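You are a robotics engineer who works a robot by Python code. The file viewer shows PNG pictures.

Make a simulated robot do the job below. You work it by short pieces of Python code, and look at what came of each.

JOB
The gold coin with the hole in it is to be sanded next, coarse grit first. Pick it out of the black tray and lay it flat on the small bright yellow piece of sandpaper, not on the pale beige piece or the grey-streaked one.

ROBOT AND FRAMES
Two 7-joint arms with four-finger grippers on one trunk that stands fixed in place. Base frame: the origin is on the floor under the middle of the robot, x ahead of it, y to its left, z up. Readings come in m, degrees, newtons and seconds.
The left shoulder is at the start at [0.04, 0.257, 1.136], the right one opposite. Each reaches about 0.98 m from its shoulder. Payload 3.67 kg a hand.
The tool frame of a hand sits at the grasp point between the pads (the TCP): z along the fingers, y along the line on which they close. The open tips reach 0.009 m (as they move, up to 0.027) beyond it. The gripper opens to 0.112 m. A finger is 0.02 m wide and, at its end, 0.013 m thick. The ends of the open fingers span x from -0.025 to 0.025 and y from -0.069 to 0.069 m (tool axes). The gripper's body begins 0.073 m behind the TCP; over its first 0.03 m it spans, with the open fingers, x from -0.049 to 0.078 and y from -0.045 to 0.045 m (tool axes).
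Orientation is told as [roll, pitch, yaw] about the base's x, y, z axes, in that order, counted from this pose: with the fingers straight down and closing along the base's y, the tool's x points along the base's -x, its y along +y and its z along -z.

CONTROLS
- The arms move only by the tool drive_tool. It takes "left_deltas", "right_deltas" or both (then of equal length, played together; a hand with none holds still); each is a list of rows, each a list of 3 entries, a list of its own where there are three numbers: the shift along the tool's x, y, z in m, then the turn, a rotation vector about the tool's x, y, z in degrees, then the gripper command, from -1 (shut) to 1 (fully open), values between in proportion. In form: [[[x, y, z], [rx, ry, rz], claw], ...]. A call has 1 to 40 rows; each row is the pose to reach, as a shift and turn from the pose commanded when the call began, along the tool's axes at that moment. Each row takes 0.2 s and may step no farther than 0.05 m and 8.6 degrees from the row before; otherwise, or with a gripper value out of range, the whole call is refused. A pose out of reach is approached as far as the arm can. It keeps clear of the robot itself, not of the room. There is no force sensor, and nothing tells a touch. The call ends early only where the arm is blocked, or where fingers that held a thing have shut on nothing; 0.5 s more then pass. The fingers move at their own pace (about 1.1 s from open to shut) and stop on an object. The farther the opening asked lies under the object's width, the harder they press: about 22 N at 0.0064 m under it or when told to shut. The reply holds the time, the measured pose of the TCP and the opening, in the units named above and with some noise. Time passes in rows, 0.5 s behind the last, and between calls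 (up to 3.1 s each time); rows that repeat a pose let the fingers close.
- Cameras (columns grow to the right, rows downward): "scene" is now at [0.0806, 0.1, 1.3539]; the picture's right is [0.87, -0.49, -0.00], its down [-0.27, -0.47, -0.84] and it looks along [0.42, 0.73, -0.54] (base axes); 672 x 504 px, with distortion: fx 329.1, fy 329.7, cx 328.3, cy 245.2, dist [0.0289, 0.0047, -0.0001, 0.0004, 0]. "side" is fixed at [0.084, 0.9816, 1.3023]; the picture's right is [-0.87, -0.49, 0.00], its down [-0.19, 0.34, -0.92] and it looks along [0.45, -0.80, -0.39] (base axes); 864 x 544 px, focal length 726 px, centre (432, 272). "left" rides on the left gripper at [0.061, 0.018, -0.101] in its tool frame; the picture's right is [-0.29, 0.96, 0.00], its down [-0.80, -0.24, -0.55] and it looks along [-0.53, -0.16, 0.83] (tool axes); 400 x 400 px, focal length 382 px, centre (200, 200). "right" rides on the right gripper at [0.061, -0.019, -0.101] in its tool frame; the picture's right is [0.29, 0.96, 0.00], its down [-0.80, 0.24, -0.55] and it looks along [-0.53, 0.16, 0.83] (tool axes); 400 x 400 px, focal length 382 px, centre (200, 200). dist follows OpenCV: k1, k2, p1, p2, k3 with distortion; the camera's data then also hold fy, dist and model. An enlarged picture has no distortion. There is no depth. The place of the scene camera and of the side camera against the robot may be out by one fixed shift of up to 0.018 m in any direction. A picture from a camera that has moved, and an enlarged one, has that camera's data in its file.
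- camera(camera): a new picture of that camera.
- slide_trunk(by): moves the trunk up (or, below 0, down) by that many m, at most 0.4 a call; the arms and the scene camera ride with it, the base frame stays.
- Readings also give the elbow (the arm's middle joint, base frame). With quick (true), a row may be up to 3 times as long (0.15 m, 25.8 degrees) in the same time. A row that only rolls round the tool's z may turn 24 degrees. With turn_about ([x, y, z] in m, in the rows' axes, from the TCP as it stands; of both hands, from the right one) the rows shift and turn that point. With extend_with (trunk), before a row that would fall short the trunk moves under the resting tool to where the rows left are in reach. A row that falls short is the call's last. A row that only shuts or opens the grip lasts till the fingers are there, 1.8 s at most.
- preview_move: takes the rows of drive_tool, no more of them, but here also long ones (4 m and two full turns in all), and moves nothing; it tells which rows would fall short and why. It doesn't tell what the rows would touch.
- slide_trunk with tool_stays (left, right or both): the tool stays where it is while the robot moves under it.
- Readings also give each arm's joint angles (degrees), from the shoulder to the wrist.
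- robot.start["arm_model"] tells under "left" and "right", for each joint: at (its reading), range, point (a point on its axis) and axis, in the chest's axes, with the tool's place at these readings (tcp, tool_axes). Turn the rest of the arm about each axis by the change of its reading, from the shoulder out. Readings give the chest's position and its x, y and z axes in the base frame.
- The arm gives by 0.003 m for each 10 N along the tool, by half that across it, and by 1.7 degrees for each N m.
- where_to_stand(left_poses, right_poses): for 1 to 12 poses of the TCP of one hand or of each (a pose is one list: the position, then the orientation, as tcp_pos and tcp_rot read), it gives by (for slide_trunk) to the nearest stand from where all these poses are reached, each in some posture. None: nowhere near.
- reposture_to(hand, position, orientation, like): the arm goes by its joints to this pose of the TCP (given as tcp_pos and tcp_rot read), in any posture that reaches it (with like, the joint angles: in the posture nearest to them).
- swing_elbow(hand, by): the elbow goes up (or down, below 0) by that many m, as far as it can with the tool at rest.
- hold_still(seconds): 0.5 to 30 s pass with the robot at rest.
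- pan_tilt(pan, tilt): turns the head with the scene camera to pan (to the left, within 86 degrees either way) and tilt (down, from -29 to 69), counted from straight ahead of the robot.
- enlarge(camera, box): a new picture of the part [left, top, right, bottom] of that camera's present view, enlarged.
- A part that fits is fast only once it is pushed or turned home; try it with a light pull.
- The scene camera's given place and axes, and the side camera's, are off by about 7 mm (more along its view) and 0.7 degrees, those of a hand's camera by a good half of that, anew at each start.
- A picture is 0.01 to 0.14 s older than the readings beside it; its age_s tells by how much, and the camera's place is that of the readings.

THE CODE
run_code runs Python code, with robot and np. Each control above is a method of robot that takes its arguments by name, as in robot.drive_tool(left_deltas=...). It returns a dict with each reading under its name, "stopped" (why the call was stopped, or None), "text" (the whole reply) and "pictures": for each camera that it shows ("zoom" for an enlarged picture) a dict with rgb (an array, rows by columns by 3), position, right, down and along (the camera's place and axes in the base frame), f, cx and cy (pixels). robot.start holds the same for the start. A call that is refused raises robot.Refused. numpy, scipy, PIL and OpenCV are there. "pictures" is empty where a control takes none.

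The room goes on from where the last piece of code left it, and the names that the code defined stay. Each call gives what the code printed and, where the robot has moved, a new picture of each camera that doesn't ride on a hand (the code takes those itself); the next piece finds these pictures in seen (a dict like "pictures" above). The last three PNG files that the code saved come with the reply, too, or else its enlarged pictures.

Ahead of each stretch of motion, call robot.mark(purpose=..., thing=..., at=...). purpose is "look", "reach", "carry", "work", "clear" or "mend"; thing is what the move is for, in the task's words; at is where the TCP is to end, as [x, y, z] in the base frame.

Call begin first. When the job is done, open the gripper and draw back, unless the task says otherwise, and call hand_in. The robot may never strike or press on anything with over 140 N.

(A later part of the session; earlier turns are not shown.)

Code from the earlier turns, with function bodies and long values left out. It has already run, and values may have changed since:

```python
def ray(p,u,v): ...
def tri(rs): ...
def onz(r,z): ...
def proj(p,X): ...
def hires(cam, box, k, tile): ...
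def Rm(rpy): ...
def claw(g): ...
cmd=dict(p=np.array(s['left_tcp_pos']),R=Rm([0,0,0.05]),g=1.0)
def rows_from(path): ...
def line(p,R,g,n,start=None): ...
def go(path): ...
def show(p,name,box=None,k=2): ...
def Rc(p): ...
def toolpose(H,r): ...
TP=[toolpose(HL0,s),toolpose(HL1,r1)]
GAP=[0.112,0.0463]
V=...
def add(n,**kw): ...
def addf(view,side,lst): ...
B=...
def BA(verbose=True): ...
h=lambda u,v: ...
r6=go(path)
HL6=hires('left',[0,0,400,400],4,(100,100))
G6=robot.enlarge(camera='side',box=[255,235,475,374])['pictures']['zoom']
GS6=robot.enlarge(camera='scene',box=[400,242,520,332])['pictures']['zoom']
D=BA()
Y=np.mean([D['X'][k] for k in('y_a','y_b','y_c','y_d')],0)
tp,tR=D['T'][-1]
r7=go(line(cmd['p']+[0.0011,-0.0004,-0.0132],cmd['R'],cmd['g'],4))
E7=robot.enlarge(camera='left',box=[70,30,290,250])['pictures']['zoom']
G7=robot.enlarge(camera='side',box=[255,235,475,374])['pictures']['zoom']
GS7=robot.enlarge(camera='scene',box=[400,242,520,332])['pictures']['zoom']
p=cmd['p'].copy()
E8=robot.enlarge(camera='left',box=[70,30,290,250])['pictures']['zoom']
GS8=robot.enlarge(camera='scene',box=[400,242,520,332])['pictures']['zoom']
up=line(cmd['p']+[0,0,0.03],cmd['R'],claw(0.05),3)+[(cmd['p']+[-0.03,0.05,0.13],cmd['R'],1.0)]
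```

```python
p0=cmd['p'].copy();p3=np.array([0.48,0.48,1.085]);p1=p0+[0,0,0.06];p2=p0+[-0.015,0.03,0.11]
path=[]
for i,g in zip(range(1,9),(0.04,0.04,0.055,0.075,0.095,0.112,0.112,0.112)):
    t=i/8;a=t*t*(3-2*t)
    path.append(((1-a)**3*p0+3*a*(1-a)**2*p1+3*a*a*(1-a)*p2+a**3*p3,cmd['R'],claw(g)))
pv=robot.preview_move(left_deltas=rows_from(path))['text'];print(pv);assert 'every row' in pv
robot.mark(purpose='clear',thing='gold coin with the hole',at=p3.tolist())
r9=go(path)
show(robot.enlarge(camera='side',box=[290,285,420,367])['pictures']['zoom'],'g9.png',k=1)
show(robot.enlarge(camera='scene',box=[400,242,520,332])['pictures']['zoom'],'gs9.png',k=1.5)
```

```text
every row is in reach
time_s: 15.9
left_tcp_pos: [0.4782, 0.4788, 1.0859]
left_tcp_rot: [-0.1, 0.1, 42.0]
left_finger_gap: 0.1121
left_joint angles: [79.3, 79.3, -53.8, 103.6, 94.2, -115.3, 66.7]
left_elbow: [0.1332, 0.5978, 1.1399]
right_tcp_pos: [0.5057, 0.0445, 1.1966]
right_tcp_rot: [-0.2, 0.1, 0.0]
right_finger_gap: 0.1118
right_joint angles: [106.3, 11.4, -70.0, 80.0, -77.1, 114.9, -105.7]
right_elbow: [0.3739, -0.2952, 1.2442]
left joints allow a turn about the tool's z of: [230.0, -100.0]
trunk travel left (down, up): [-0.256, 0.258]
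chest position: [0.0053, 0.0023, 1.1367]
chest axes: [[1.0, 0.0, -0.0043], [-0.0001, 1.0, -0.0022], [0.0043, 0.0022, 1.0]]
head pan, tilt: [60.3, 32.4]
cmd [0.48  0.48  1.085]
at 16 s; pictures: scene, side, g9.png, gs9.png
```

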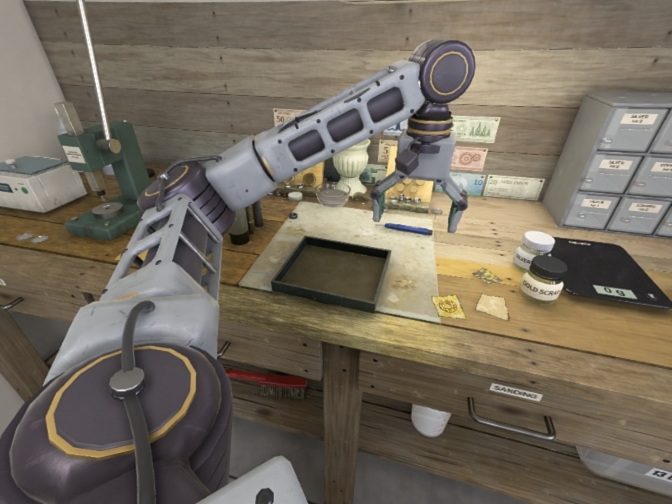

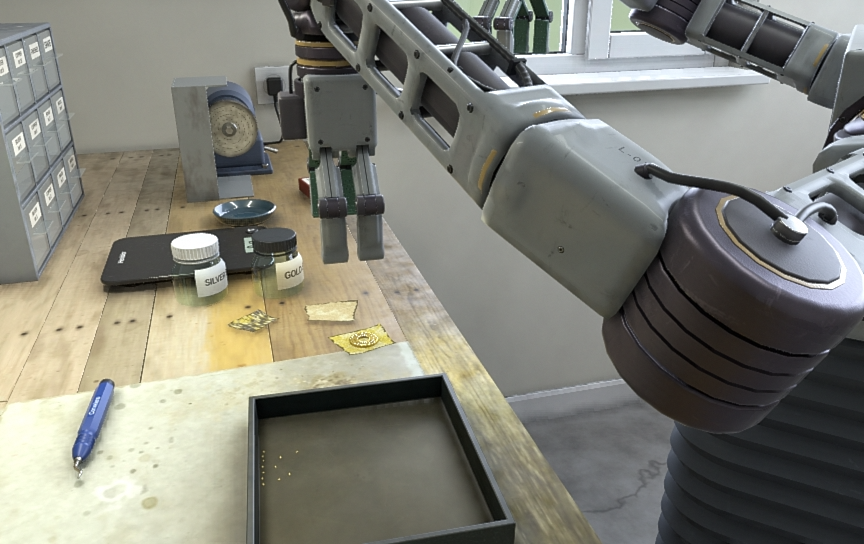

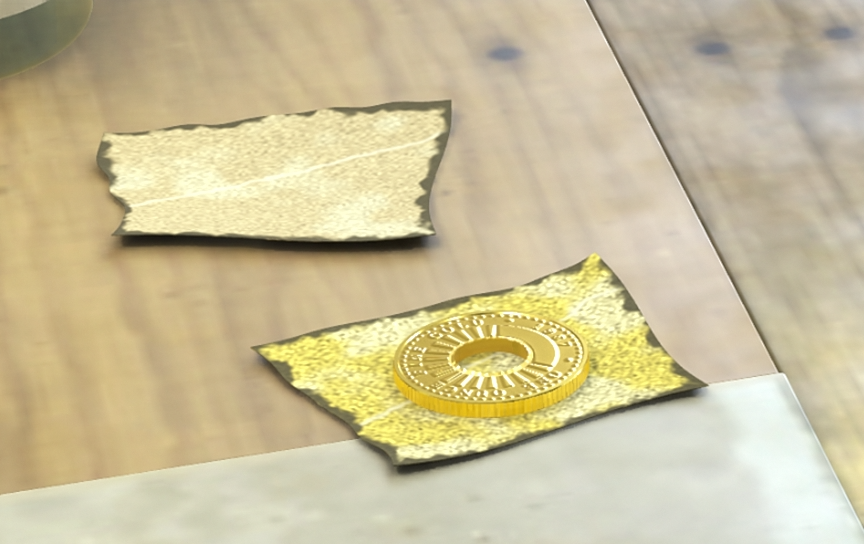

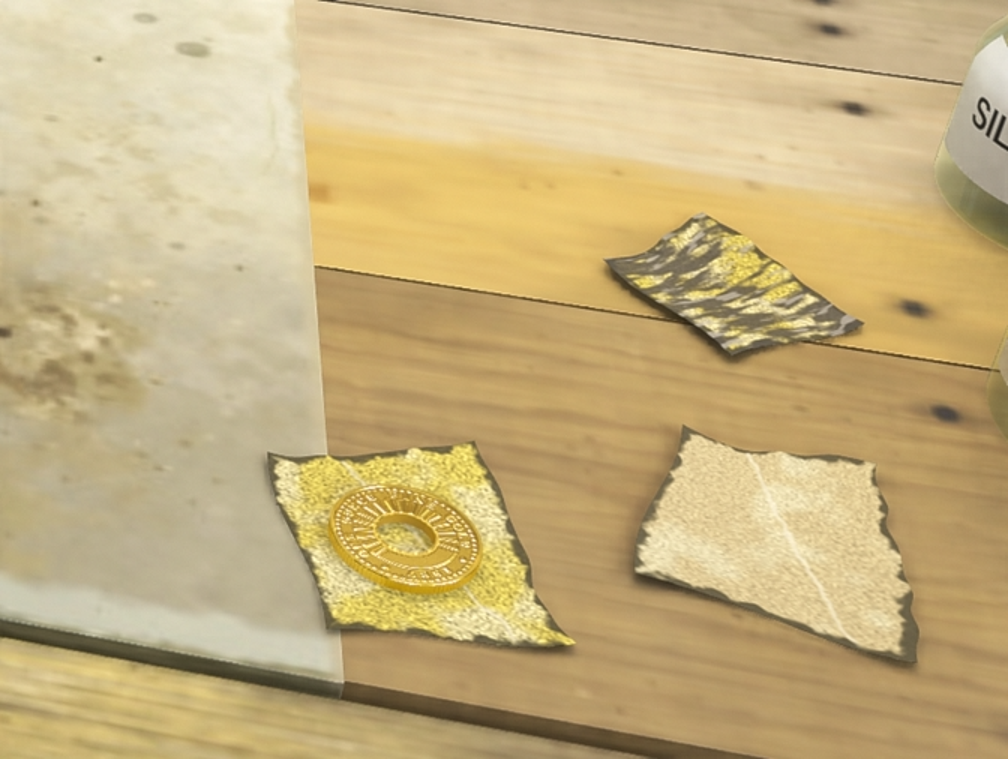

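Request:
hand_in()

```text
Handed in.
```

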